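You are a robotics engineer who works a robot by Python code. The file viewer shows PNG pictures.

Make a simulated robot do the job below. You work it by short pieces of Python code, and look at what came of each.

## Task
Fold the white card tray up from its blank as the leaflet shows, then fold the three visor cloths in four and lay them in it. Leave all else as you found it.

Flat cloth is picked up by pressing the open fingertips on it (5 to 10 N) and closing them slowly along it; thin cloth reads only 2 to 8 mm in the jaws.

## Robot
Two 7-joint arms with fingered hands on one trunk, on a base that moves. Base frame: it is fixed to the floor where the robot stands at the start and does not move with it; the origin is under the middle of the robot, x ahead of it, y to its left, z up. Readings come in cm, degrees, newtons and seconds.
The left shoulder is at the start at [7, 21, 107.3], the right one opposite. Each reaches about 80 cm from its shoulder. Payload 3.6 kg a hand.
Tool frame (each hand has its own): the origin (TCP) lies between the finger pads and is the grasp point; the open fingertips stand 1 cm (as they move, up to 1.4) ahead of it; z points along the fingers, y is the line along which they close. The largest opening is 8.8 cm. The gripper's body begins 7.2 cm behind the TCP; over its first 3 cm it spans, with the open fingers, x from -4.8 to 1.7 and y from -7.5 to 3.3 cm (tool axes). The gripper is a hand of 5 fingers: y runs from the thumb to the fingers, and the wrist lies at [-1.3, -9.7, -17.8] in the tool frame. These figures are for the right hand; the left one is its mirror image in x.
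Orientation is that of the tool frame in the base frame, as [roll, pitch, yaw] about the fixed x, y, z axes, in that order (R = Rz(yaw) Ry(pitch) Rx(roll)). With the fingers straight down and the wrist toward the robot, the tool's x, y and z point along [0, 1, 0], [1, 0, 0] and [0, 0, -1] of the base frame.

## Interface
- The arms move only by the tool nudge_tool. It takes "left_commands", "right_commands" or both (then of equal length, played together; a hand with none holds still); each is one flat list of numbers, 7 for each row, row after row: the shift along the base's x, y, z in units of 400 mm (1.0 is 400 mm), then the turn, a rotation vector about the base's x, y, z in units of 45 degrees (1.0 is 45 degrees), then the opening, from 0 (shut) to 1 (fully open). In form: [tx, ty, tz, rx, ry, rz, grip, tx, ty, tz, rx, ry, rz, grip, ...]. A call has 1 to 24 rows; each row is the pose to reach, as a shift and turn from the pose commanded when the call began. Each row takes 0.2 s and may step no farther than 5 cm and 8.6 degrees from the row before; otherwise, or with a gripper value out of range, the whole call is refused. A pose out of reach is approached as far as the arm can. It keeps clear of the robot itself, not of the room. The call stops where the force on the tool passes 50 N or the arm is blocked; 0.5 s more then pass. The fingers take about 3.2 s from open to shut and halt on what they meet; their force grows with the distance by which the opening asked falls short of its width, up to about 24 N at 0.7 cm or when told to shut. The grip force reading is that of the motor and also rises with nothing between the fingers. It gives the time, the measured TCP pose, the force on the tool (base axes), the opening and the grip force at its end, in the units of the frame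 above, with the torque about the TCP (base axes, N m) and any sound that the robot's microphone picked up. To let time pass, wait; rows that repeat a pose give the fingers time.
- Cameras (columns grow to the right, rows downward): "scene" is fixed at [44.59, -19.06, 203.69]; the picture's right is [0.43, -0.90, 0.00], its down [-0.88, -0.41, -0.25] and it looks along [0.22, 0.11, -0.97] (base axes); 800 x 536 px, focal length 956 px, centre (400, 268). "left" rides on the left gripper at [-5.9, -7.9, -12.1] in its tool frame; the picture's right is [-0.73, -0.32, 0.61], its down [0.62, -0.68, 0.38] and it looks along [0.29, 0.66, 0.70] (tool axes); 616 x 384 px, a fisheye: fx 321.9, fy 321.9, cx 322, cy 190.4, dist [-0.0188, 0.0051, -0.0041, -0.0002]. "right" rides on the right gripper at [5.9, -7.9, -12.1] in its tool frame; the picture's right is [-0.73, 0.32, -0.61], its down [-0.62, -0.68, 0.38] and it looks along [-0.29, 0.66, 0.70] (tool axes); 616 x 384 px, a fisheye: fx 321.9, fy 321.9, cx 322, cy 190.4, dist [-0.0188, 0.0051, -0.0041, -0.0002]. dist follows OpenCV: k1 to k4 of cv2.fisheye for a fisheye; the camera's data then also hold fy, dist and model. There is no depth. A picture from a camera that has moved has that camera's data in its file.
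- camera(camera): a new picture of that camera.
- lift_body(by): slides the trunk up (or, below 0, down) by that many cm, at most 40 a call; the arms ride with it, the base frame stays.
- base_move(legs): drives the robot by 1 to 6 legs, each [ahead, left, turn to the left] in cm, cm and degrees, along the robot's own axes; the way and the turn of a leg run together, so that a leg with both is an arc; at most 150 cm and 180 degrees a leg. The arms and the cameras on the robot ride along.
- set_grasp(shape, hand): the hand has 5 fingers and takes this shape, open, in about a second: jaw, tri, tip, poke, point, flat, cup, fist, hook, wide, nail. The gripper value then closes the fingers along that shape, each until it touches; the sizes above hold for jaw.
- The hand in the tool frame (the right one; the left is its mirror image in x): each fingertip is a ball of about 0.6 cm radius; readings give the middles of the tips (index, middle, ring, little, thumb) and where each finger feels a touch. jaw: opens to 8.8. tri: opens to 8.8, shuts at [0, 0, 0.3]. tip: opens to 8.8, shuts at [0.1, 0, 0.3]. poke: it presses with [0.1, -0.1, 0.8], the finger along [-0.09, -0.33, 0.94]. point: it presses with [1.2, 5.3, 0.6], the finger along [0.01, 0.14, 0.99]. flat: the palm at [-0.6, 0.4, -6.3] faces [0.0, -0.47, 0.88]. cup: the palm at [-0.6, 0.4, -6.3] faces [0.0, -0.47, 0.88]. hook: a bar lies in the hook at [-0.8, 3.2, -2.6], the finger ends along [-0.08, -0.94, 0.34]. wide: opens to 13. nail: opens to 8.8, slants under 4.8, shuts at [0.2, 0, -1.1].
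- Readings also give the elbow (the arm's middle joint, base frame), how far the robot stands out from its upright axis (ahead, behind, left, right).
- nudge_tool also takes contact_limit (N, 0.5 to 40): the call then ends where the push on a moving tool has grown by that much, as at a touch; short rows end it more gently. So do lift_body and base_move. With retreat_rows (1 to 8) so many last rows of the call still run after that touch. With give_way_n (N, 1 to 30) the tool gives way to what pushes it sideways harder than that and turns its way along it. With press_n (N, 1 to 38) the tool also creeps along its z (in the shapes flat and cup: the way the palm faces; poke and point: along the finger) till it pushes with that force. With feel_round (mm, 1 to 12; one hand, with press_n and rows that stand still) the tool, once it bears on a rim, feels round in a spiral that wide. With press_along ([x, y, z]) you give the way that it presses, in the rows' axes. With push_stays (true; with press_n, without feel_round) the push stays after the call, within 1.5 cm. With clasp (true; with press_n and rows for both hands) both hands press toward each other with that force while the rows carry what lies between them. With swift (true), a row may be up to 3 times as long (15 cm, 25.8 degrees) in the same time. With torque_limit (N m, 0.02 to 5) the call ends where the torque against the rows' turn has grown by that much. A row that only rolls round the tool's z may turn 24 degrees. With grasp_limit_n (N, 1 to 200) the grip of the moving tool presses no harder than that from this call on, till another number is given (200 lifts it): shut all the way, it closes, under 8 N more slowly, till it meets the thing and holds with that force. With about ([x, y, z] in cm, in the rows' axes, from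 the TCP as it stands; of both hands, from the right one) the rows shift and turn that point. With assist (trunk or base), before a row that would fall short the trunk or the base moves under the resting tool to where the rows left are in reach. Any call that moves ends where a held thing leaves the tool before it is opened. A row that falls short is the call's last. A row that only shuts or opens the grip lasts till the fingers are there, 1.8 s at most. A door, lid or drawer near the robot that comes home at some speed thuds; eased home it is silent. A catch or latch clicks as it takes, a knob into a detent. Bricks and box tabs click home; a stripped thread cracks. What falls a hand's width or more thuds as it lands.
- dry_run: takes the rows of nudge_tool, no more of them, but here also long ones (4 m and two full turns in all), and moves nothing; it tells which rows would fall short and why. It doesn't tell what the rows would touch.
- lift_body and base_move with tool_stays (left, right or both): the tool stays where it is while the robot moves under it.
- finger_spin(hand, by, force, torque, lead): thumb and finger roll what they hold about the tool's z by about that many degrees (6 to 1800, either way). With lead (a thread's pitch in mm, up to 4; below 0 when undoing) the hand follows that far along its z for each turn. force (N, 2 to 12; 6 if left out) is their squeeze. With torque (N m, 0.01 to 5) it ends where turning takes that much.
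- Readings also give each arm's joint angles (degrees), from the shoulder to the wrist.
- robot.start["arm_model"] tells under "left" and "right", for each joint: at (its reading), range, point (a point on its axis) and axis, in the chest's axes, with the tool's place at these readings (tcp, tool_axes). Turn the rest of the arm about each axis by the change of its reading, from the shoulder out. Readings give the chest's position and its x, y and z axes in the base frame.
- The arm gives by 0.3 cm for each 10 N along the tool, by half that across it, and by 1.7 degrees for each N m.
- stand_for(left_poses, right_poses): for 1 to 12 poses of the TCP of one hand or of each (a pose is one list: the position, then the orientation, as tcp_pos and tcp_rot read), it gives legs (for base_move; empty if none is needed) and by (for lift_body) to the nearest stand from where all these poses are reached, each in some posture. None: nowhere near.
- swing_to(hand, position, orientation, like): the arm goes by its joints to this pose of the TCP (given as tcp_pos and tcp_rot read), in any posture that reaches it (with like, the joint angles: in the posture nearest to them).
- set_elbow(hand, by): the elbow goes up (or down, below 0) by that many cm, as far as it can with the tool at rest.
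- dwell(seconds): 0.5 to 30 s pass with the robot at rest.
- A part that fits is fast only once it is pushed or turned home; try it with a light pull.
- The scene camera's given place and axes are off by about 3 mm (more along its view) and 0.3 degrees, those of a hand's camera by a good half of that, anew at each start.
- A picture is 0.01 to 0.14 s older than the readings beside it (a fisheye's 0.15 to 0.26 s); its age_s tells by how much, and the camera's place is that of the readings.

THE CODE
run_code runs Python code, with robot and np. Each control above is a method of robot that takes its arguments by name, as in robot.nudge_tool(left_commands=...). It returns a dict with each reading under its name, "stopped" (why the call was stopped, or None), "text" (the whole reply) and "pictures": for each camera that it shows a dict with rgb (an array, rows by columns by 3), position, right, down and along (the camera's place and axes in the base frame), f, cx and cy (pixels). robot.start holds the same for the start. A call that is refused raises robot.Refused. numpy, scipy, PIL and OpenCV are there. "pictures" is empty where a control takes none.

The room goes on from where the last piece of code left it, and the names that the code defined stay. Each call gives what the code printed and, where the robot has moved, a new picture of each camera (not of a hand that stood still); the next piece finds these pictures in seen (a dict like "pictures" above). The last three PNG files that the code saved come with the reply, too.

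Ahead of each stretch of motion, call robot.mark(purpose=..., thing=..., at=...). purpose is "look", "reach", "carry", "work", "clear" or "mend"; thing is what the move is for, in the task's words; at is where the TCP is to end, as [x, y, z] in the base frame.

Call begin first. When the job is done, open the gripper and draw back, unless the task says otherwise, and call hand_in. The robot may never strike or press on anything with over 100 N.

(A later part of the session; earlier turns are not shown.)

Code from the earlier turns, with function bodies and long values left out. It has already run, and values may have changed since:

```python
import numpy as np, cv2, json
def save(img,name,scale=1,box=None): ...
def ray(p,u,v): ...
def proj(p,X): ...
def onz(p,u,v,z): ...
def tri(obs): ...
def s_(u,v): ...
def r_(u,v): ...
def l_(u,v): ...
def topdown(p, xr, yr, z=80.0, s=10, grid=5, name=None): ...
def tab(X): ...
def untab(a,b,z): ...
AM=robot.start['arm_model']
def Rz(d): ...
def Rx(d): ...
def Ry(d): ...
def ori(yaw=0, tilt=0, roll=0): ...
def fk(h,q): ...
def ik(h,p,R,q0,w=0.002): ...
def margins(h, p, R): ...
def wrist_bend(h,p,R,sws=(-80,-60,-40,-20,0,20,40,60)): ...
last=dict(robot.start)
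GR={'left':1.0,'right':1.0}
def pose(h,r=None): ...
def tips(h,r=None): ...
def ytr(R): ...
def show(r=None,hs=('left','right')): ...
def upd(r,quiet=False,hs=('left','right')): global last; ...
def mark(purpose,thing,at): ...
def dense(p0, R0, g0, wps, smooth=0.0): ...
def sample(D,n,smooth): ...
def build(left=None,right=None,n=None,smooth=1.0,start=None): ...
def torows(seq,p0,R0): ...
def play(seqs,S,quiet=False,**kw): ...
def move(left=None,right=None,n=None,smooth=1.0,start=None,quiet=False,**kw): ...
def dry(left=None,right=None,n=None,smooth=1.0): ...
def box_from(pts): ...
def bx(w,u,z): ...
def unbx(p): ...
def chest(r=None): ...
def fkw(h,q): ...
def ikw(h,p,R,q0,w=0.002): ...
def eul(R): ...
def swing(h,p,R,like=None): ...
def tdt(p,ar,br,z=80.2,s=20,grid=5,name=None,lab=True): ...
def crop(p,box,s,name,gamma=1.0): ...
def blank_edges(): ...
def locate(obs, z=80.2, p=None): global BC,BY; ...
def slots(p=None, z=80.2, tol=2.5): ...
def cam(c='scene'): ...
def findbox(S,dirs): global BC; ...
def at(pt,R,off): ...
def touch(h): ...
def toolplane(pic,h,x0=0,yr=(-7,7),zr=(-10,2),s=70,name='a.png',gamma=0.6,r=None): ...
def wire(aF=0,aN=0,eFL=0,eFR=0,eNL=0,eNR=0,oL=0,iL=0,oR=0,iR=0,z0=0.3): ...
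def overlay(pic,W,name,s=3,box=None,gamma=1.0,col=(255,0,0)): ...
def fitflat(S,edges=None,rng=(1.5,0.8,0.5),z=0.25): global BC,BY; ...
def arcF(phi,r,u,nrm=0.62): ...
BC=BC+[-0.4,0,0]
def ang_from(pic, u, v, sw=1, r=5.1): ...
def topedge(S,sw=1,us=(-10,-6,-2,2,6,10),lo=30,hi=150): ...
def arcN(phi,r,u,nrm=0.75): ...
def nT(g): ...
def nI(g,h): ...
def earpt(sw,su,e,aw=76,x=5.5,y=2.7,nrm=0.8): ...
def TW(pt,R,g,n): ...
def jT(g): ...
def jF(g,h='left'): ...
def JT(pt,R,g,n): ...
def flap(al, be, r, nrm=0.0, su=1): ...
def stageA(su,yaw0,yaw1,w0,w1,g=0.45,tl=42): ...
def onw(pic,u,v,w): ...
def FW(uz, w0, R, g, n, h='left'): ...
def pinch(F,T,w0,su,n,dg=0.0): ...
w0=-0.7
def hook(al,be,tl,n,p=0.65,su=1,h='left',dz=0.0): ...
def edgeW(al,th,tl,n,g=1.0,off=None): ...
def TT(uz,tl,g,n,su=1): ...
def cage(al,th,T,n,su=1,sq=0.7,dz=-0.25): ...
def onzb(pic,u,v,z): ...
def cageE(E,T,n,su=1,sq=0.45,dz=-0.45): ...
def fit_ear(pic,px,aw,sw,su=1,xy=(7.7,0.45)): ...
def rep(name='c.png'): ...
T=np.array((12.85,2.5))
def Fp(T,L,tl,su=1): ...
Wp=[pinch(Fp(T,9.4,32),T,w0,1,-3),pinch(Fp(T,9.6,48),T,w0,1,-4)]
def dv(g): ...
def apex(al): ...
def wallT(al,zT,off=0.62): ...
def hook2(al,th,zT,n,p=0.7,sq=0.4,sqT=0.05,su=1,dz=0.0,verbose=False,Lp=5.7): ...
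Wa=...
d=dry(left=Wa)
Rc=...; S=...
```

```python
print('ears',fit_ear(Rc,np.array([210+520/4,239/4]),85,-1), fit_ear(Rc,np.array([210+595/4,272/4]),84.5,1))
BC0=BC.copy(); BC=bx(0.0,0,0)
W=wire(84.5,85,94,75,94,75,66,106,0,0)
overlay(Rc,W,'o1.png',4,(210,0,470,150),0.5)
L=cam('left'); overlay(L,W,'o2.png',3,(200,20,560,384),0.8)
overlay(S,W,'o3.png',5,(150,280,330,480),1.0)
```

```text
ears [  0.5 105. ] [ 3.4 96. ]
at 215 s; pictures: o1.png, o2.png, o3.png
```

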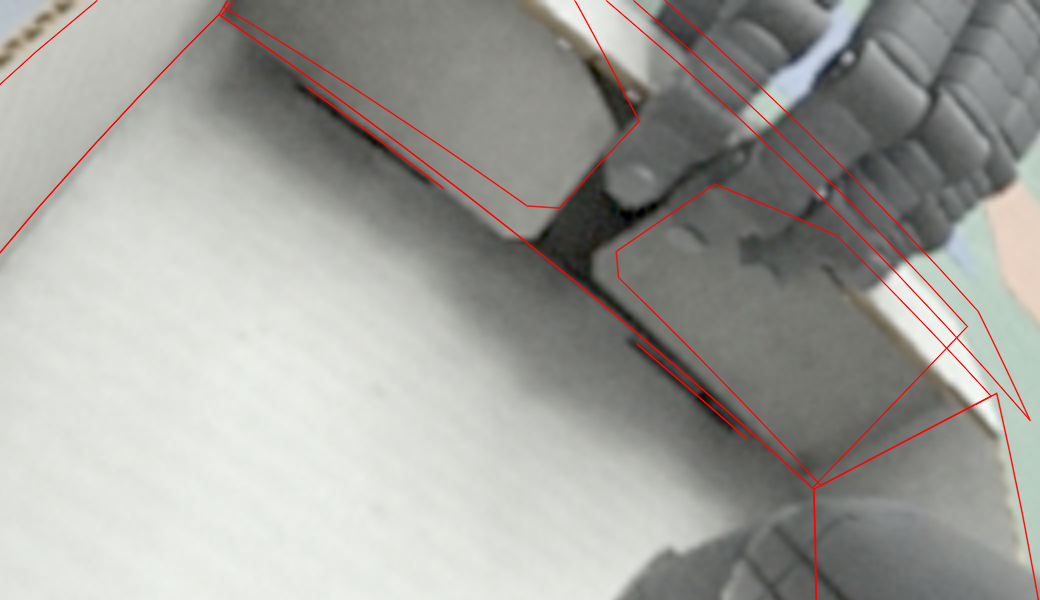

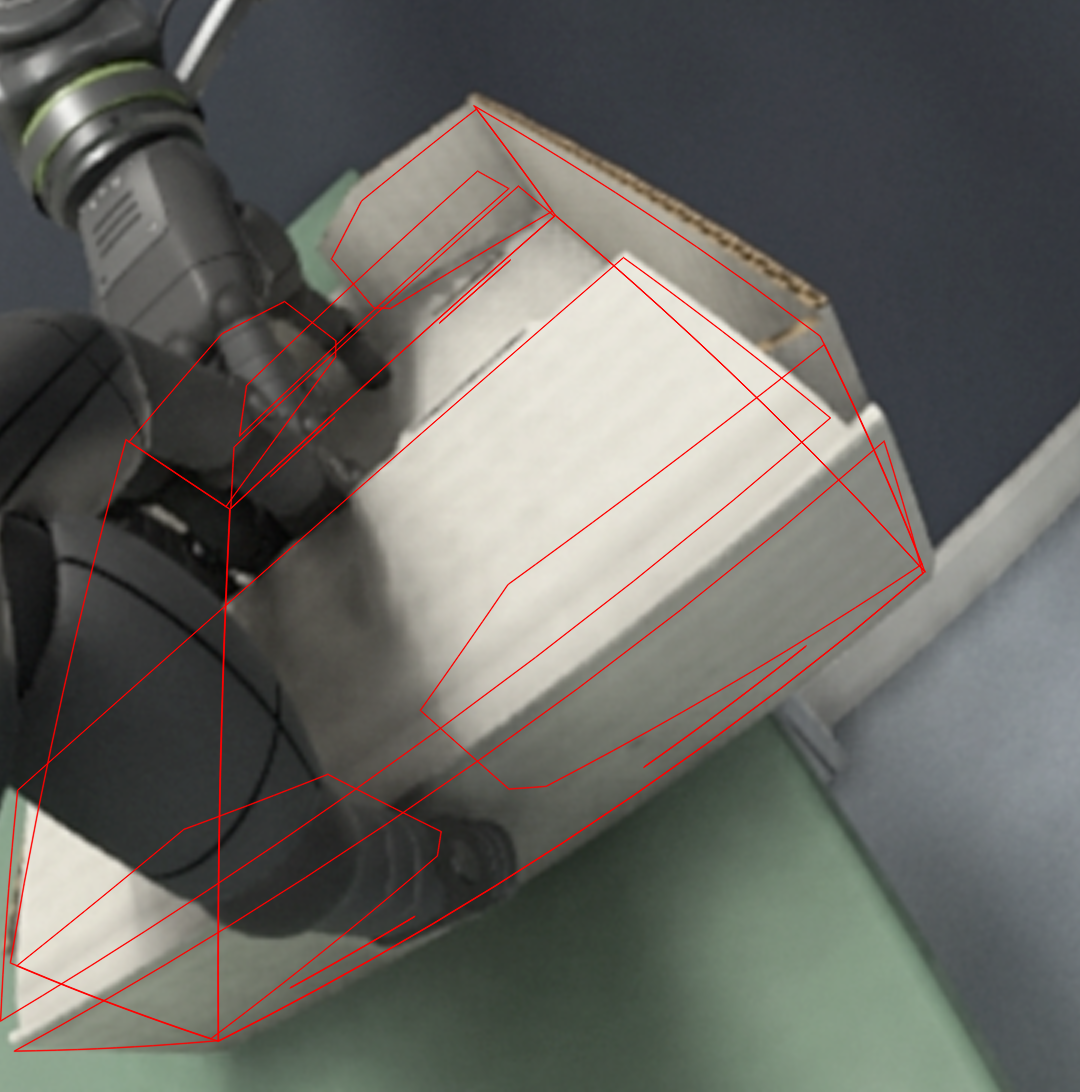

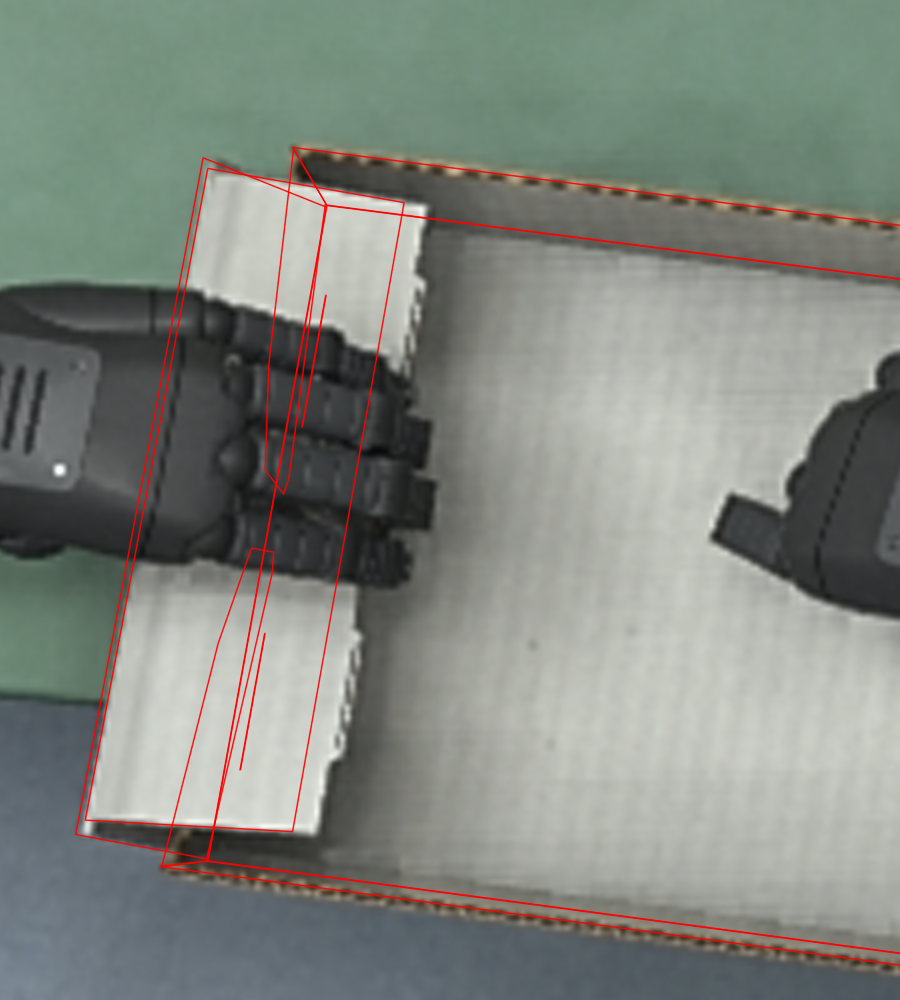

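```python
kw=dict(verbose=True,Lp=5.85,p=0.8,sq=0.6,sqT=0.3)
Wa=[hook2(69,182,3.0,-2,**kw),hook2(76,190,2.8,-3,**kw),hook2(86,199,2.6,-3,**kw)]
d=dry(left=Wa)
if d['text'].startswith('every'):
    mark('work','white card tray: left inner wall',Wa[-1][0])
    r=move(left=Wa); S,Rc=rep()
    print(np.round([unbx(t) for t in tips('left')],2))
```

```text
(69, 182) E [7.65 5.08] F [7.85 4.2 ] T [12.99  3.06] tilt 12.5 g 0.45
(76, 190) E [7.1  4.47] F [7.37 3.6 ] T [12.53  2.84] tilt 8.4 g 0.45
(86, 199) E [6.39 3.73] F [6.73 2.89] T [12.03  2.62] tilt 3.0 g 0.46
8 rows: every row is in reach
left fingertips at the last pose, as now bent (base frame): [[48.6, 5.1, 82.5], [49.9, 5.7, 82.6], [51.3, 6.0, 82.9], [52.5, 6.4, 84.0], [47.2, 11.3, 82.3]]
t 217.1 stopped None | robot [10.53, 2.71, 20.2] chest z 122.37
  * left_touch [[-0.61, 2.86, -1.45], None, None, [3.75, 2.95, -1.5], [-0.01, -2.82, 0.26]]
  * right_still pressing with 22
  * right_touch [[0.29, 3.83, 0.47], None, None, None, [-0.55, -3.54, 0.43]]
  * left joints allow a turn about the tool's z of [140.0, -150.0]
  left [47.92 -8.94 82.98] [-93.4   3.2   0.1] F [-2.2  6.1  8.5] w 4.43 gf 11.3 elb [ 49.  20. 123.] q [95, 5, -141, 101, -25, -2, 112]
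  touch idx off [-0.06  0.17 -1.68] box [-1.48  6.65  4.59] centre [-1.41  6.73  2.9 ]
  touch lit off [ 0.37 -0.19 -0.38] box [2.88 6.51 4.65] centre [2.51 6.31 4.28]
  touch thb off [0.   0.34 0.03] box [-0.8  12.22  2.56] centre [-0.8  12.56  2.57]
far [(-6, 90.0), (0, 90.0), (6, 90.0)] near [(-6, 94.5), (0, 94.5), (6, 94.5)]
[[-1.41  6.73  2.9 ]
 [ 0.06  6.71  2.86]
 [ 1.35  7.02  3.1 ]
 [ 2.51  6.31  4.28]
 [-0.8  12.56  2.57]]
at 217 s; pictures: scene, left, c.png
```

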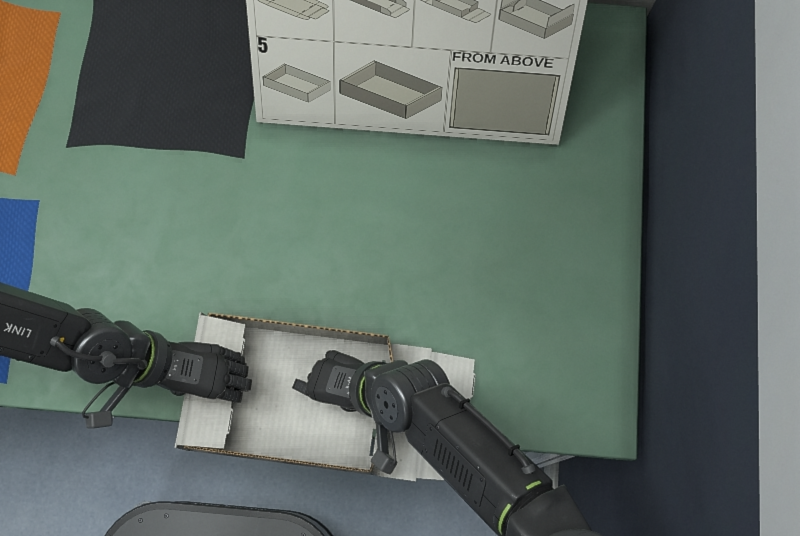

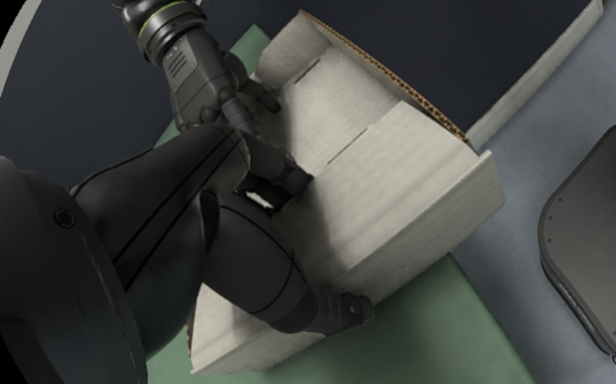

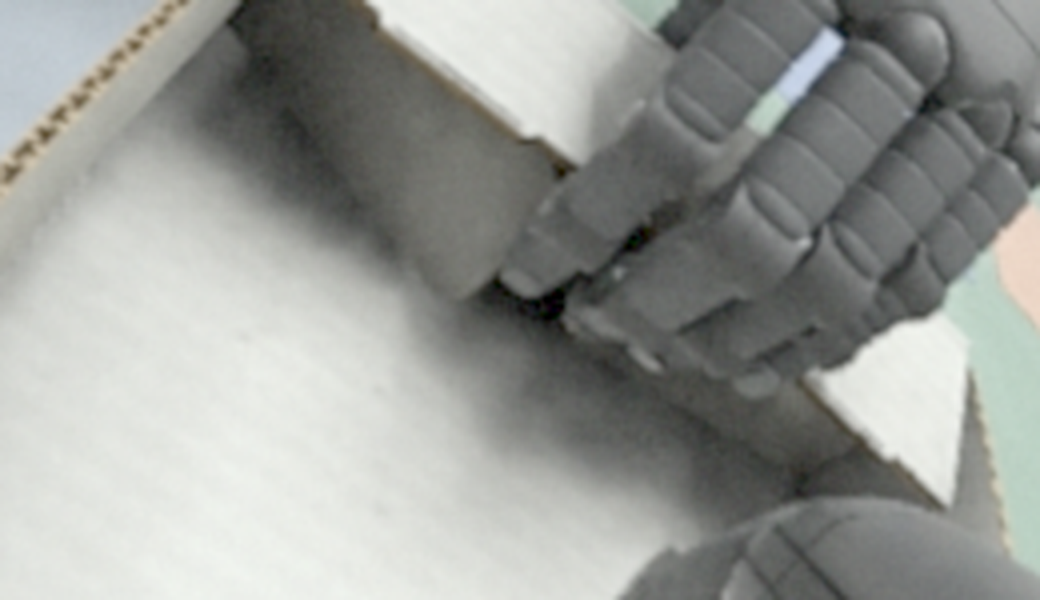

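```python
p,R=pose('right')
tgt=p+[0,-1.0,8.5]
mark('clear','white card tray',tgt)
r=move(right=[(p+[0,0.2,3],R,None,-2),(tgt,R,None,-2)],quiet=True)
r=robot.set_grasp(shape='jaw',hand='right'); upd(r); GR['right']=1.0
touch('left'); S=cam(); print('far',topedge(S,us=(-6,0,6)),'near',topedge(S,-1,us=(-6,0,6)))
overlay(S,wire(90,92,110,78,110,78,79,115,0,0),'o3.png',3,(150,280,500,500),1.0)
```

```text
t 220.4 stopped None | robot [10.54, 2.71, 20.2] chest z 122.36
  * left_touch [[-0.67, 2.99, -1.84], None, [2.52, 2.83, -1.51], [3.74, 2.83, -1.68], [-0.05, -2.46, 0.12]]
  left [48.08 -9.19 82.79] [-92.9   3.2  -0.2] F [-0.6  0.1  5.3] w 4.22 gf 8.6 elb [ 49.  20. 123.] q [95, 4, -141, 101, -25, -2, 113]
  right [ 48.45 -25.01  88.31] [76.9  0.5  0.1] F [-0.6  0.7 -0.7] w 8.34 gf 0.0 elb [ 26. -52. 117.] q [58, 77, -87, 118, 99, -40, -50]
  touch idx off [-0.22  0.13 -2.11] box [-1.33  6.3   4.8 ] centre [-1.12  6.31  2.68]
  touch ring off [ 0.11  0.57 -1.48] box [1.86 6.43 4.45] centre [1.75 6.91 2.94]
  touch lit off [ 0.13 -0.18 -0.61] box [3.08 6.43 4.61] centre [2.95 6.22 4.01]
  touch thb off [-0.01  0.43 -0.06] box [-0.7  11.63  2.53] centre [-0.69 12.05  2.45]
far [(-6, 69.0), (0, 75.0), (6, 81.0)] near [(-6, 105.0), (0, 99.5), (6, 94.5)]
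at 220 s; pictures: scene, right, o3.png
```

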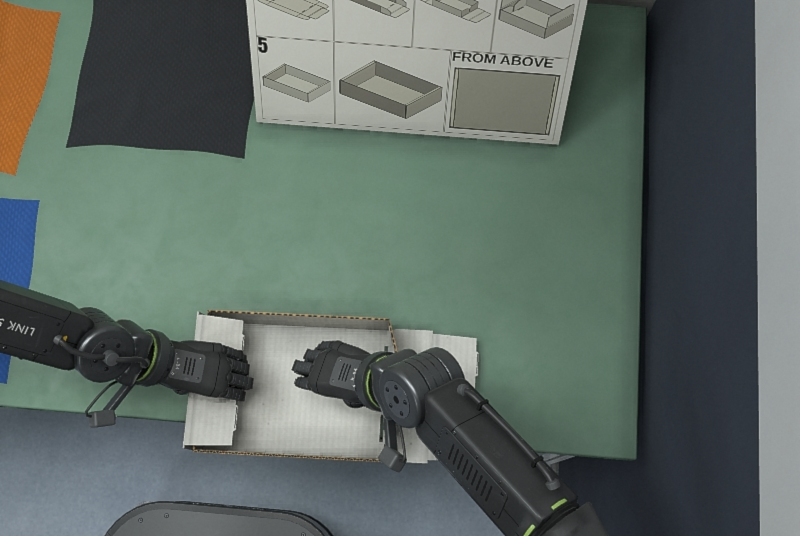

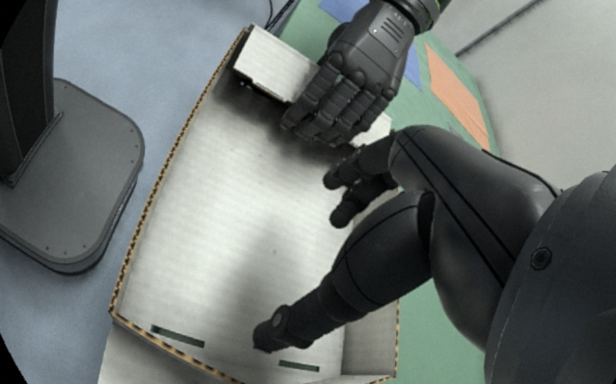

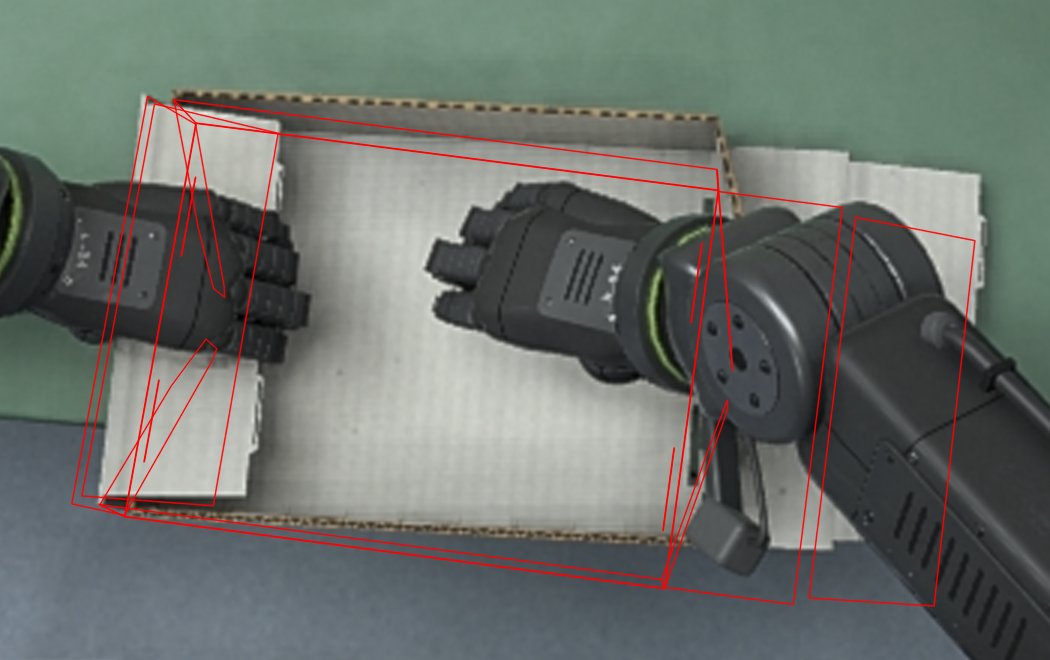

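```python
from scipy.optimize import least_squares
def px3(x,y,x0=150,y0=280,s=3): return (x0+(x+0.5)/s-0.5,y0+(y+0.5)/s-0.5)
def fitpts(S,obs,x0=None):
    def res(x):
        out=[]
        for q,uv in obs:
            q=q(x[3:]) if callable(q) else np.array(q,float)
            X=np.array([x[0],x[1],80])+Rz(x[2])@q; out+=list(proj(S,untab(*X))-uv)
        return out
    s=least_squares(res,x0); return s.x,np.round(s.fun,1)
wl=lambda sw,u,i:(lambda x:np.array([sw*(8.55+5.1*np.cos(np.radians(x[i]))),u,0.2+5.1*np.sin(np.radians(x[i]))]))
obs=[(wl(1,11.35,0),px3(174,93)),(wl(1,-11.35,0),px3(719,116)),((8.5,-16.99,0.3),px3(849,152)),((7.8,-22.86,0.3),px3(980,174)),((-8.5,-16.99,0.3),px3(832,548))]
print(fitpts(S,obs,[48,-18,0,88]))
```

```text
(array([ 49.27892857, -19.12945156,   2.23932818,  86.62068315]), array([ 1.5,  0.1, -0.8,  0.1, -0.9,  0. ,  0.1, -0.1,  0.1,  0.1]))
at 220 s; pictures: none, as the robot has not moved
```

```python
BC=np.array([49.28,-19.13,80.]); BY=2.24
pl,Rl=pose('left'); pr,Rr=pose('right')
E=bx(0.0,6.9,4.6); print(E)
Rl2=ori(-99.5,10); E2=E+[-0.25,13,-0.1]
pl2=E2+Rl2@Rl.T@(pl-E)
BCs,BYs=BC.copy(),BY
BY=-3.8; BC=E2-Rz(BY)@np.array([0,6.9,4.5]); print(BC)
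pre=JT((-9.5,-27,1.5),ori(BY+60,42),0.45,-5); print(pre[0])
BC,BY=BCs,BYs
WL=[(pl2,Rl2,None,-11)]
WR=[(np.array([44.,-28.5,88.8]),ori(67,20),0.7,-6),pre]
d=dry(left=WL,right=WR)
```

```text
[ 49.01031062 -12.23527248  84.6       ]
[48.30302071 -6.12010261 80.        ]
[ 38.04335626 -30.92414581  83.42758069]
11 rows: right hand would fall short: row 8, 9, 10, 11 (row 8: joint 3, 5 at its end (1 is at the shoulder); short by 1.7 cm and 5.0 degrees; another posture of the arm reaches the last pose; with assist the robot looks for a place from which the rows are in reach)
left fingertips at the last pose, as now bent (base frame): [[43.7, 17.6, 82.5], [45.1, 18.1, 82.4], [46.4, 18.7, 82.6], [47.8, 18.4, 83.9], [43.1, 23.2, 81.5]]
right fingertips at the last pose, as now bent (base frame): [[46.9, -11.7, 86.6], [48.3, -12.2, 86.2], [49.6, -13.0, 86.1], [50.6, -14.3, 87.0], [45.6, -19.1, 80.1]]
at 220 s; pictures: scene
```

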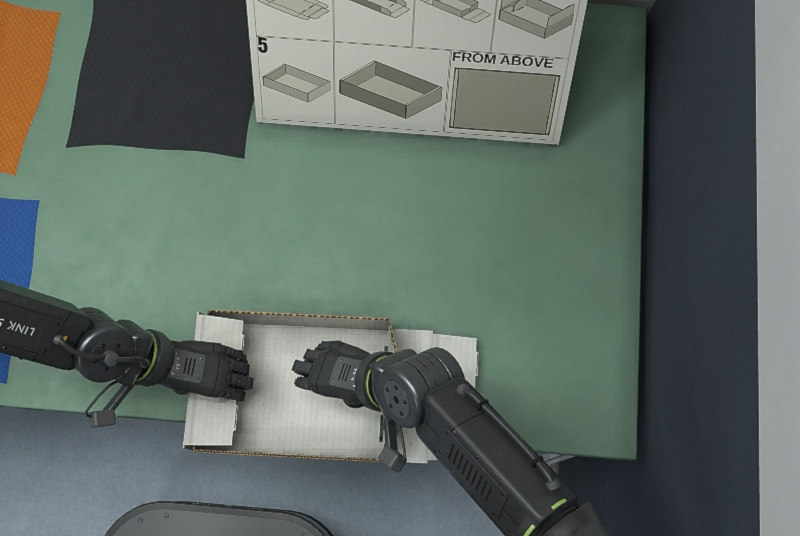

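```python
print(AM['right']['range'],AM['left']['range'])
rng=np.random.default_rng(0)
def sols(h,p,R,n=40,dzc=0):
    rg=np.array(AM[h]['range']); out=[]
    for i in range(n):
        q,e=ikw(h,np.array(p)-[0,0,dzc],R,rng.uniform(rg[:,0],rg[:,1]))
        if e<0.1:
            pts=fkw(h,q)[2]; out.append((q.round(0),pts[3].round(0),pts[5].round(0)))
    out.sort(key=lambda o:(np.sign(o[0][4]),o[1][2])); return out
for o in sols('right',pre[0],pre[1],30): print(*o)
print('now',last['right_joint angles'],last['right_elbow'],fkw('right',last['right_joint angles'])[2][3])
```

```text
[[-66.0, 170.0], [-23.0, 147.0], [-147.0, 147.0], [2.0, 144.0], [-164.0, 164.0], [-81.0, 81.0], [-172.0, 172.0]] [[-66.0, 170.0], [-23.0, 147.0], [-147.0, 147.0], [2.0, 144.0], [-164.0, 164.0], [-81.0, 81.0], [-172.0, 172.0]]
[-36.  20.  31. 103. -66.  79.  81.] [  3. -34.  98.] [ 28. -47.  90.]
[-36.  20.  31. 103. -66.  79.  81.] [  3. -34.  98.] [ 28. -47.  90.]
[-41.  28.  25. 103. -57.  70.  76.] [  3. -38. 101.] [ 28. -47.  90.]
[-41.  29.  25. 103. -57.  69.  76.] [  3. -38. 101.] [ 28. -47.  90.]
[-49.  49.  12. 103. -31.  54.  58.] [  5. -46. 107.] [ 28. -47.  90.]
[-52.  56.   7. 102. -20.  51.  49.] [  7. -48. 110.] [ 28. -47.  90.]
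[ -43.   81.  -23.  103. -158.  -51. -164.] [ 16. -53. 116.] [ 28. -47.  90.]
[ 147.   97.  145.  102. -154.  -52. -168.] [ 17. -53. 117.] [ 28. -47.  90.]
[ 157.   96.  134.  102. -151.  -53. -170.] [ 18. -53. 117.] [ 28. -47.  90.]
[ -21.   85.  -48.  102. -151.  -53. -170.] [ 18. -53. 117.] [ 28. -47.  90.]
[ -21.   85.  -48.  102. -151.  -53. -170.] [ 18. -53. 117.] [ 28. -48.  90.]
[ -21.   85.  -48.  102. -151.  -53. -170.] [ 18. -53. 117.] [ 28. -48.  90.]
[-36.  20.  31. 102. 114. -79. -99.] [  3. -34.  98.] [ 28. -48.  90.]
[-37.  21.  30. 103. 115. -77. -99.] [  3. -35.  98.] [ 28. -47.  90.]
[-36.  20.  31. 102. 114. -79. -99.] [  3. -34.  98.] [ 28. -48.  90.]
[ -43.   34.   22.  102.  129.  -65. -107.] [  3. -40. 102.] [ 28. -47.  90.]
[154.  96. 137. 102.  28.  53.  11.] [ 18. -53. 117.] [ 28. -48.  90.]
[147.  97. 145. 102.  26.  52.  12.] [ 17. -53. 117.] [ 28. -47.  90.]
[  8.  86. -80. 103.  33.  55.   7.] [ 19. -53. 117.] [ 28. -48.  90.]
[168.  95. 122. 102.  30.  54.   9.] [ 18. -53. 117.] [ 28. -48.  90.]
[ 11.  86. -83. 102.  33.  55.   7.] [ 19. -53. 117.] [ 28. -48.  90.]
[155.  96. 136. 102.  28.  53.  10.] [ 18. -53. 117.] [ 28. -47.  90.]
[  69.   83. -145.  102.   41.   59.    1.] [ 22. -53. 118.] [ 28. -48.  90.]
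[  41.   86. -114.  102.   36.   56.    4.] [ 20. -53. 118.] [ 28. -48.  90.]
[  69.   83. -145.  102.   41.   59.    1.] [ 22. -53. 118.] [ 28. -48.  90.]
[  41.   85. -114.  102.   36.   56.    4.] [ 20. -53. 118.] [ 28. -48.  90.]
now [58.1, 77.0, -86.8, 118.5, 99.4, -40.3, -50.0] [42.9, -39.2, 117.4] [ 26.30235333 -51.91717274 117.32845285]
at 220 s; pictures: none, as the robot has not moved
```

```python
q0=np.array(last['right_joint angles'])
pre2=(pre[0]+[0,0,2.5],pre[1])
for qs in ([8,86,-80,103,33,55,7],[30,80,-90,102,36,56,4]):
    q1,e=ikw('right',pre2[0],pre2[1],qs); print(q1.round(0),e)
    for s in np.linspace(0,1,11):
        p,R,pts=fkw('right',q0+(q1-q0)*s); print(round(s,1),p.round(1),ytr(R),'elb',pts[3].round(0),'wr',pts[5].round(0))
```

```text
[  9.  90. -79. 107.  34.  54.   7.] 9.518142933381025e-05
0.0 [ 48.2 -25.   88.4] [76.9  0.5  0. ] elb [ 26. -52. 117.] wr [ 47. -35. 106.]
0.1 [ 49.5 -26.4  86.5] [68.8  1.9 -3.5] elb [ 25. -52. 117.] wr [ 46. -36. 104.]
0.2 [ 50.5 -27.9  85. ] [62.2  4.5 -6.8] elb [ 24. -52. 117.] wr [ 45. -37. 102.]
0.3 [ 50.9 -29.4  83.9] [57.2  8.1 -9.6] elb [ 23. -53. 117.] wr [ 43. -39. 100.]
0.4 [ 50.9 -30.5  83.3] [ 53.9  12.4 -11.7] elb [ 23. -53. 117.] wr [ 41. -40.  98.]
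0.5 [ 50.3 -31.4  83. ] [ 52.   17.2 -12.9] elb [ 22. -53. 117.] wr [ 39. -41.  97.]
0.6 [ 49.1 -31.9  83. ] [ 51.6  22.3 -13.1] elb [ 21. -53. 118.] wr [ 37. -42.  96.]
0.7 [ 47.3 -32.   83.4] [ 52.3  27.4 -12.1] elb [ 20. -53. 118.] wr [ 35. -44.  95.]
0.8 [ 44.8 -31.8  84. ] [53.6 32.5 -9.8] elb [ 20. -53. 119.] wr [ 33. -45.  94.]
0.9 [ 41.8 -31.4  84.8] [55.1 37.4 -5.9] elb [ 19. -53. 119.] wr [ 31. -46.  93.]
1.0 [ 38.  -30.9  85.9] [56.2 42.   0. ] elb [ 19. -53. 120.] wr [ 28. -48.  93.]
[ 25.  90. -95. 107.  34.  54.   7.] 0.00014989946416072683
0.0 [ 48.2 -25.   88.4] [76.9  0.5  0. ] elb [ 26. -52. 117.] wr [ 47. -35. 106.]
0.1 [ 49.6 -26.5  86.5] [69.   1.7 -3.7] elb [ 25. -52. 117.] wr [ 46. -36. 104.]
0.2 [ 50.5 -28.   85. ] [62.6  4.1 -7.1] elb [ 25. -52. 117.] wr [ 45. -37. 102.]
0.3 [ 51.  -29.4  84. ] [ 57.8   7.6 -10. ] elb [ 24. -53. 117.] wr [ 43. -39. 100.]
0.4 [ 51.  -30.6  83.4] [ 54.6  11.9 -12.1] elb [ 23. -53. 117.] wr [ 41. -40.  99.]
0.5 [ 50.4 -31.4  83.1] [ 52.9  16.8 -13.3] elb [ 22. -53. 118.] wr [ 39. -41.  97.]
0.6 [ 49.2 -31.8  83.1] [ 52.5  21.9 -13.4] elb [ 21. -53. 118.] wr [ 37. -42.  96.]
0.7 [ 47.4 -31.9  83.5] [ 53.   27.1 -12.4] elb [ 21. -53. 118.] wr [ 35. -44.  95.]
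0.8 [ 44.9 -31.7  84. ] [ 54.2  32.3 -10. ] elb [ 20. -53. 119.] wr [ 33. -45.  94.]
0.9 [ 41.8 -31.3  84.8] [55.4 37.3 -6. ] elb [ 19. -53. 119.] wr [ 31. -46.  93.]
1.0 [ 38.  -30.9  85.9] [56.2 42.   0. ] elb [ 19. -53. 120.] wr [ 28. -48.  93.]
at 220 s; pictures: none, as the robot has not moved
```

```python
def wristpath(h,q0,q1,P,N):
    # wrist joints linear, TCP on the given polyline
    P=np.array(P); s0=np.r_[0,np.cumsum(np.linalg.norm(np.diff(P,axis=0),axis=1))]; s0/=s0[-1]; out=[]
    off=pose(h)[0]-fkw(h,q0)[0]
    for s in np.linspace(0,1,N+1)[1:]:
        ql=q0+(q1-q0)*s; pd=np.array([np.interp(s,s0,P[:,k]) for k in range(3)])
        f=lambda x:np.r_[fkw(h,np.r_[x,ql[4:]])[0]+off*(1-s)-pd,0.01*(x-ql[:4])]
        x=least_squares(f,ql[:4]).x; q=np.r_[x,ql[4:]]; p,R,pts=fkw(h,q); out.append((pd,R,q,pts))
    return out
q1,e=ikw('right',pre[0],pre[1],[15,86,-85,103,33,55,7])
wp=wristpath('right',q0,q1,[pr,[45,-28,88.6],[41,-30.5,87],pre[0]],12)
for p,R,q,pts in wp: print(p.round(1),ytr(R),q.round(0),pts[3].round(0))
WR=[(p,R,1.0-0.55*(i+1)/12,-1) for i,(p,R,q,pts) in enumerate(wp)]
WL=[(pl2,Rl2,None,-12)]
d=dry(left=WL,right=WR)
```

```text
[ 47.6 -25.8  88.4] [71.7  2.4 -3.3] [ 55.  82. -87. 123.  94. -32. -45.] [ 24. -53. 118.]
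[ 46.7 -26.6  88.5] [66.9  4.8 -5.9] [ 51.  86. -86. 126.  88. -24. -41.] [ 22. -53. 119.]
[ 45.8 -27.3  88.5] [62.7  7.6 -7.7] [ 47.  90. -87. 129.  83. -16. -36.] [ 20. -53. 121.]
[ 44.9 -28.1  88.5] [59.1 10.6 -8.9] [ 43.  93. -87. 130.  77.  -9. -31.] [ 19. -53. 122.]
[ 43.9 -28.7  88.2] [56.3 13.8 -9.1] [ 39.  95. -87. 130.  72.  -1. -26.] [ 18. -53. 122.]
[ 43.  -29.3  87.8] [54.1 17.1 -8.9] [ 34.  97. -88. 129.  66.   7. -22.] [ 18. -53. 123.]
[ 42.  -29.9  87.4] [52.6 20.6 -8.3] [ 30.  97. -88. 128.  61.  15. -17.] [ 18. -53. 123.]
[ 41.1 -30.5  87. ] [52.  24.2 -7.4] [ 27.  97. -89. 125.  55.  23. -12.] [ 18. -53. 123.]
[ 40.3 -30.6  86.2] [52.1 28.5 -5.8] [ 23.  95. -89. 121.  50.  31.  -8.] [ 18. -53. 122.]
[ 39.5 -30.7  85.2] [52.9 32.9 -4. ] [ 19.  93. -88. 115.  44.  39.  -3.] [ 19. -53. 121.]
[ 38.8 -30.8  84.3] [54.3 37.4 -2.1] [ 17.  90. -87. 109.  39.  47.   2.] [ 19. -53. 119.]
[ 38.  -30.9  83.4] [56.2 42.  -0. ] [ 14.  86. -86. 102.  33.  55.   6.] [ 19. -53. 117.]
12 rows: every row is in reach
left fingertips at the last pose, as now bent (base frame): [[43.7, 17.6, 82.5], [45.1, 18.1, 82.4], [46.4, 18.7, 82.6], [47.8, 18.4, 83.9], [43.1, 23.2, 81.5]]
right fingertips at the last pose, as now bent (base frame): [[46.9, -11.7, 86.6], [48.3, -12.2, 86.2], [49.6, -13.0, 86.1], [50.6, -14.3, 87.0], [45.6, -19.1, 80.1]]
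at 220 s; pictures: scene
```

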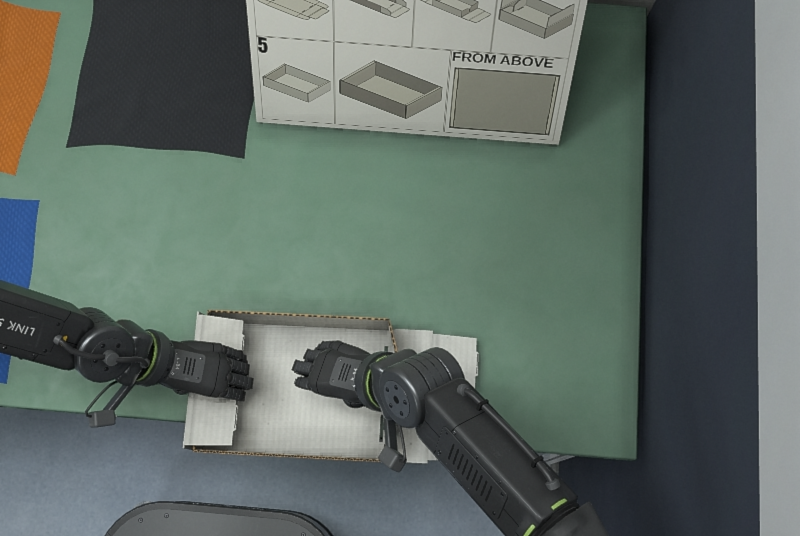

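```python
mark('reach','white card tray: right end flap',pre[0])
r=move(left=WL,right=WR); touch('left')
BY=-3.8; BC=np.array([48.3,-6.12,80.])
S=cam(); overlay(S,wire(88,88,110,78,110,78,79,115,0,0),'o3.png',3,(50,260,430,500),1.0)
```

```text
t 223.5 stopped None | robot [10.54, 2.71, 20.2] chest z 122.32
  * left_touch [[-0.68, 3.19, -2.09], None, [2.48, 2.88, -1.82], [3.9, 2.83, -2.06], [0.06, -2.3, 0.17]]
  * left joints allow a turn about the tool's z of [260.0, -150.0]
  * right joints allow a turn about the tool's z of [120.0, -200.0]
  left [48.19  3.58 82.44] [-99.3   9.8   0.2] F [ 0.2 -2.8  5.8] w 4.15 gf 5.4 elb [ 43.  37. 117.] q [83, 38, -128, 105, -42, 18, 96]
  right [ 38.06 -30.91  83.41] [56.3 42.   0.1] F [-1.6 -1.3  0.1] w 3.81 gf 0.1 elb [ 20. -53. 118.] q [25, 86, -98, 103, 34, 56, 6]
  touch idx off [-0.23  0.33 -2.36] box [-1.43 20.14  5.04] centre [-1.21 20.02  2.66]
  touch ring off [ 0.07  0.62 -1.79] box [ 1.72 19.77  4.73] centre [ 1.72 20.08  2.86]
  touch lit off [ 0.26 -0.12 -1.07] box [ 3.13 19.57  4.97] centre [ 2.81 19.33  3.93]
  touch thb off [ 0.07  0.42 -0.01] box [ 0.31 24.92  1.88] centre [ 0.32 25.34  1.8 ]
at 223 s; pictures: scene, right, left, o3.png
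```

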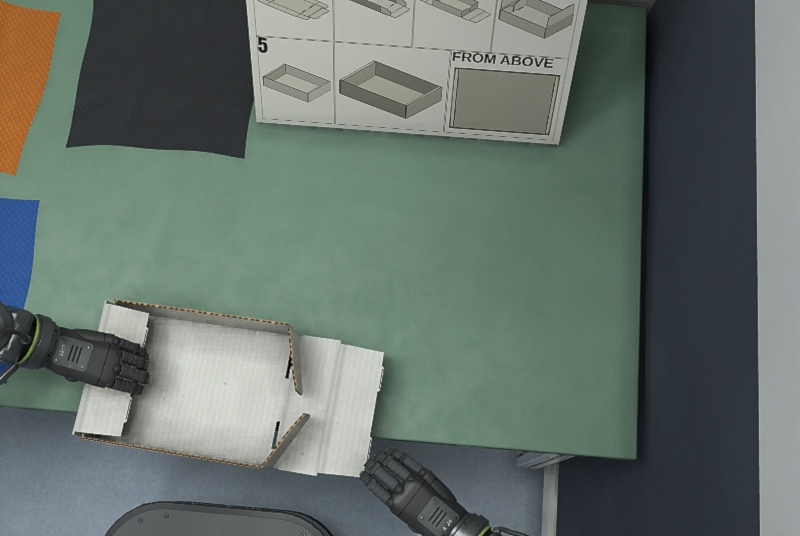

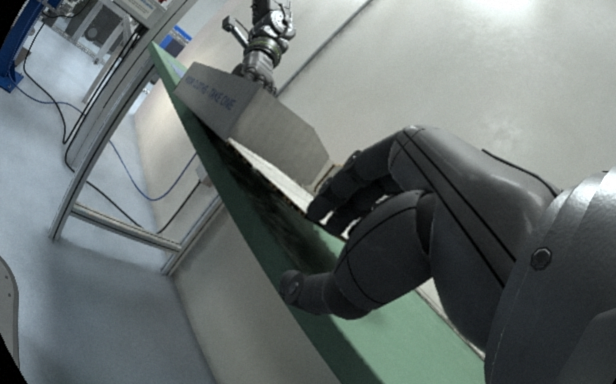

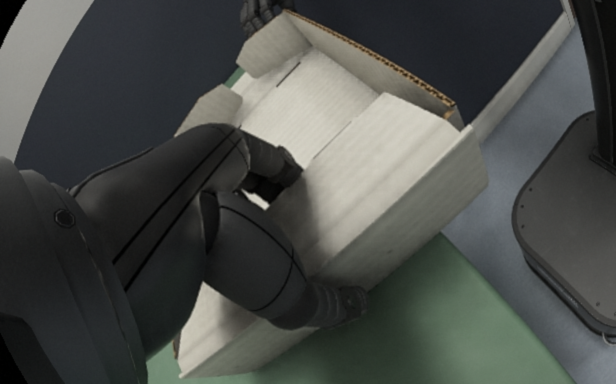

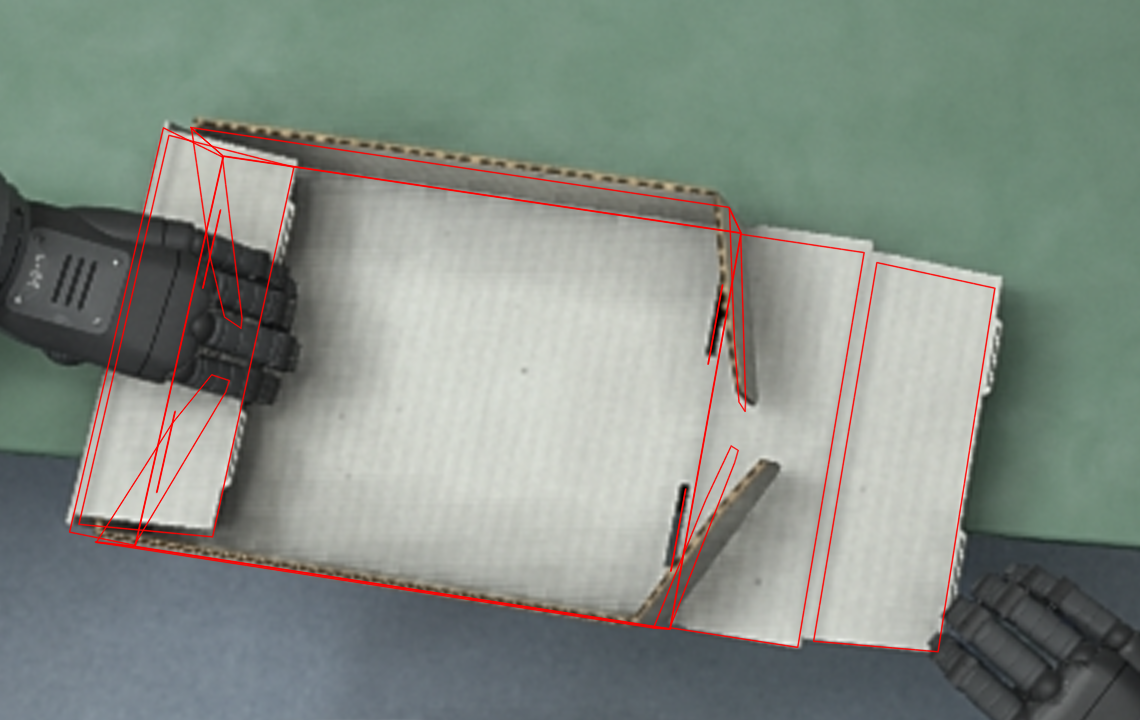

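```python
pl,Rl=pose('left'); E=pl+Rl@np.array([1.5,3.0,-2.0]); Rl2=ori(-99.3,4.0); pl2=E+[0,0,-0.35]+Rl2@Rl.T@(pl-E)
mark('work','white card tray: hold down',pl2)
r=move(left=[(pl2,Rl2,GR['left']-0.035,-4),(pl2,Rl2,GR['left']-0.035,-3)],press_n=10,press_along=[0,0,-1],push_stays=True); touch('left')
S=cam(); overlay(S,wire(88,88,110,78,110,78,79,115,0,0),'o3.png',3,(50,260,430,500),1.0); Rc=cam('right'); crop(Rc,(130,0,430,330),3,'c.png',0.7)
```

```text
t 225.5 stopped None | robot [10.53, 2.71, 20.2] chest z 122.31
  * left_mean force [0.15, -0.84, 5.2]
  * left_still pressing with 10
  * left_touch [[-0.71, 2.91, -2.15], None, None, [3.95, 2.7, -1.98], [0.07, -2.04, 0.16]]
  * right_mean force [-1.12, -1.46, 0.01]
  * left joints allow a turn about the tool's z of [260.0, -20.0]
  left [48.2   3.92 81.85] [-99.2   4.2  -0.2] F [-0.2 -0.5  5.3] w 3.66 gf 3.7 elb [ 45.  34. 120.] q [89, 32, -136, 106, -43, 14, 103]
  touch idx off [-0.21  0.38 -2.56] box [-1.72  7.35  4.21] centre [-1.5   7.52  1.63]
  touch lit off [ 0.3  -0.14 -1.01] box [2.94 7.1  4.01] centre [2.61 6.92 3.01]
  touch thb off [ 0.07  0.45 -0.17] box [-0.5  12.02  1.54] centre [-0.53 12.46  1.34]
at 226 s; pictures: scene, left, o3.png, c.png
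```

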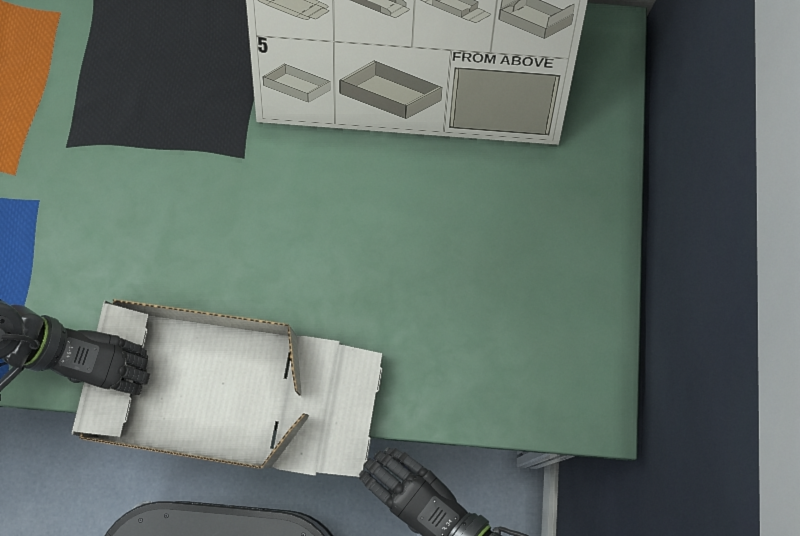

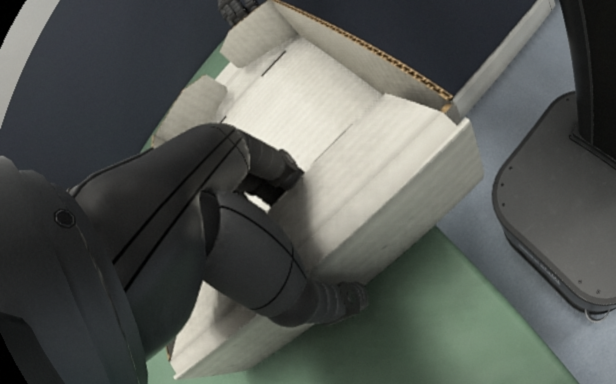

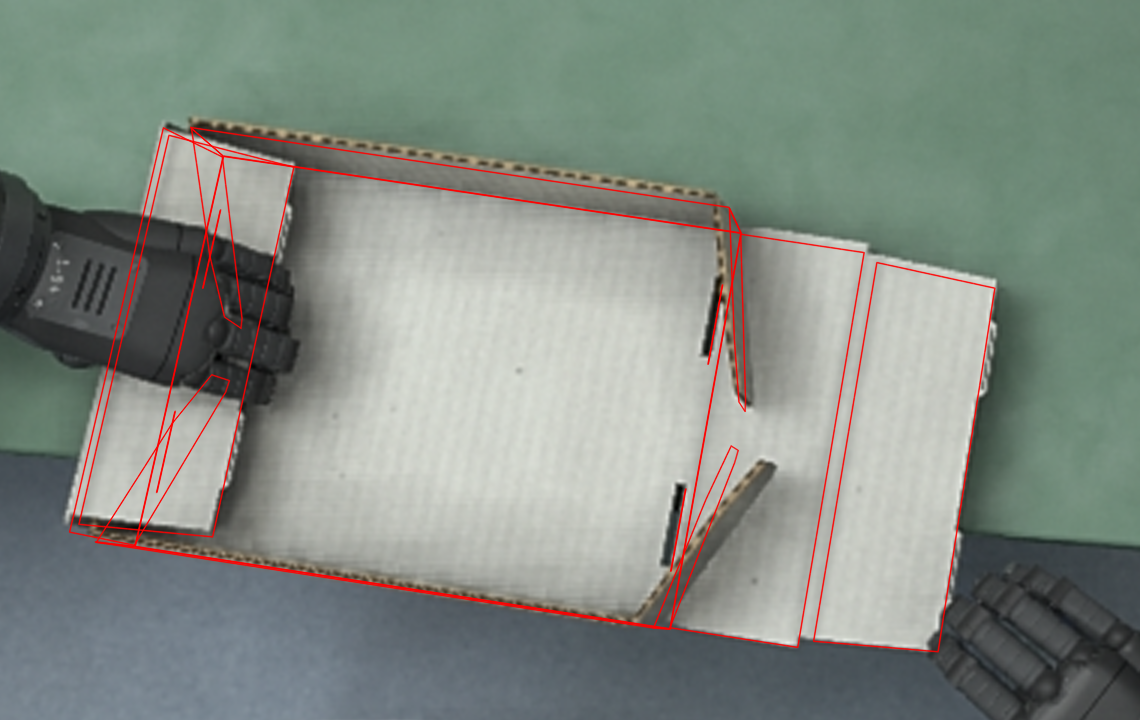

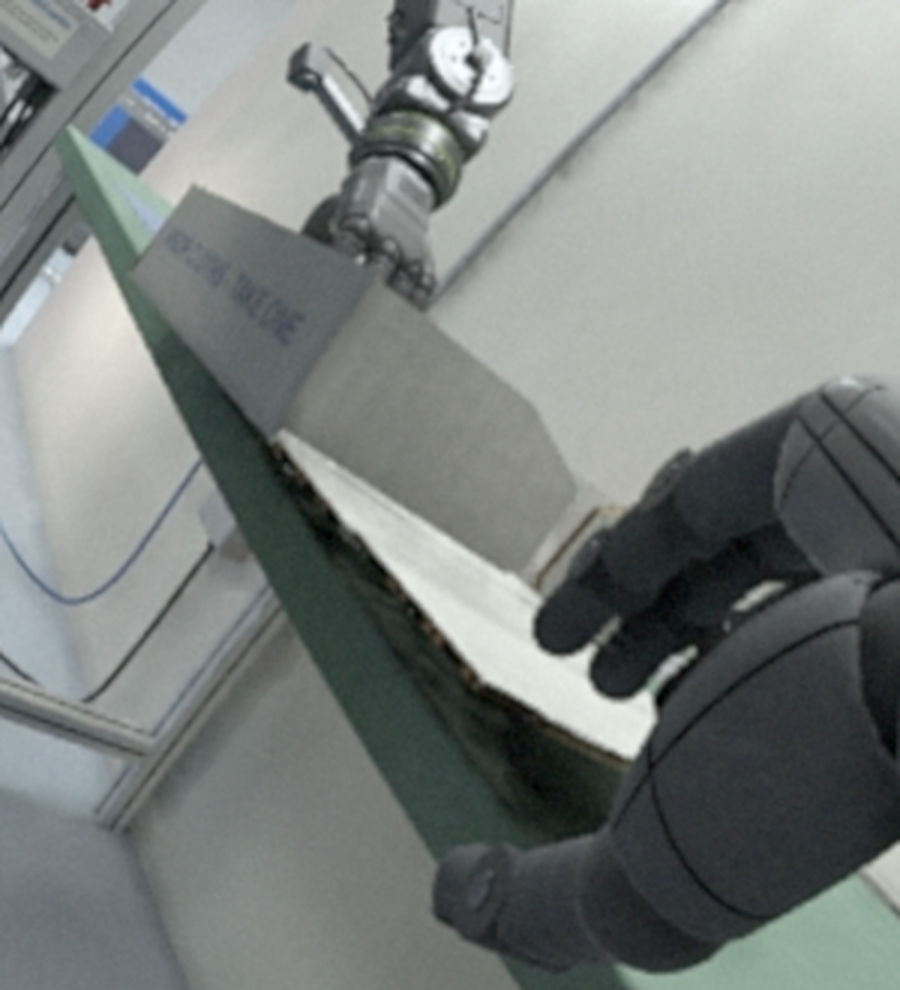

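```python
r=upd(robot.dwell(seconds=1.5)); touch('left'); print(np.round([unbx(t) for t in tips('left')],2))
S=cam(); overlay(S,wire(88,88,110,78,110,78,79,115,0,0),'o3.png',3,(50,260,430,500),1.0); Rc=cam('right'); crop(Rc,(130,0,430,330),3,'c.png',0.7); L=cam('left'); crop(L,(150,0,520,384),3,'l.png',0.8)
```

```text
t 227.0 stopped None | robot [10.54, 2.71, 20.2] chest z 122.31
  * left_mean force [-0.11, -0.8, 4.5]
  * left_still pressing with 10
  * left_touch [[-0.71, 2.88, -2.21], None, None, [3.91, 2.54, -2.26], [0.07, -2.22, 0.2]]
  * right_mean force [-1.12, -1.48, 0.02]
  left [48.22  3.91 81.28] [-99.3   4.2  -0.1] F [-1.  -1.3  5.6] w 3.94 gf 6.3 elb [ 45.  34. 119.] q [88, 32, -136, 105, -43, 14, 102]
  right [ 38.06 -30.91  83.42] [56.3 41.9  0.1] F [-1.9 -1.   0.1] w 3.91 gf 0.0 elb [ 20. -53. 118.] q [25, 86, -98, 103, 34, 55, 6]
  touch idx off [-0.3   0.36 -2.48] box [-1.71  7.38  3.7 ] centre [-1.4   7.52  1.2 ]
  touch lit off [ 0.43 -0.16 -1.27] box [2.92 7.28 3.71] centre [2.47 7.07 2.46]
  touch thb off [ 0.02  0.36 -0.04] box [-0.46 12.19  0.92] centre [-0.45 12.55  0.85]
[[-1.4   7.52  1.2 ]
 [-0.1   7.46  1.08]
 [ 1.36  7.85  1.45]
 [ 2.47  7.07  2.46]
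 [-0.45 12.55  0.85]]
at 227 s; pictures: scene, left, o3.png, c.png, l.png
```

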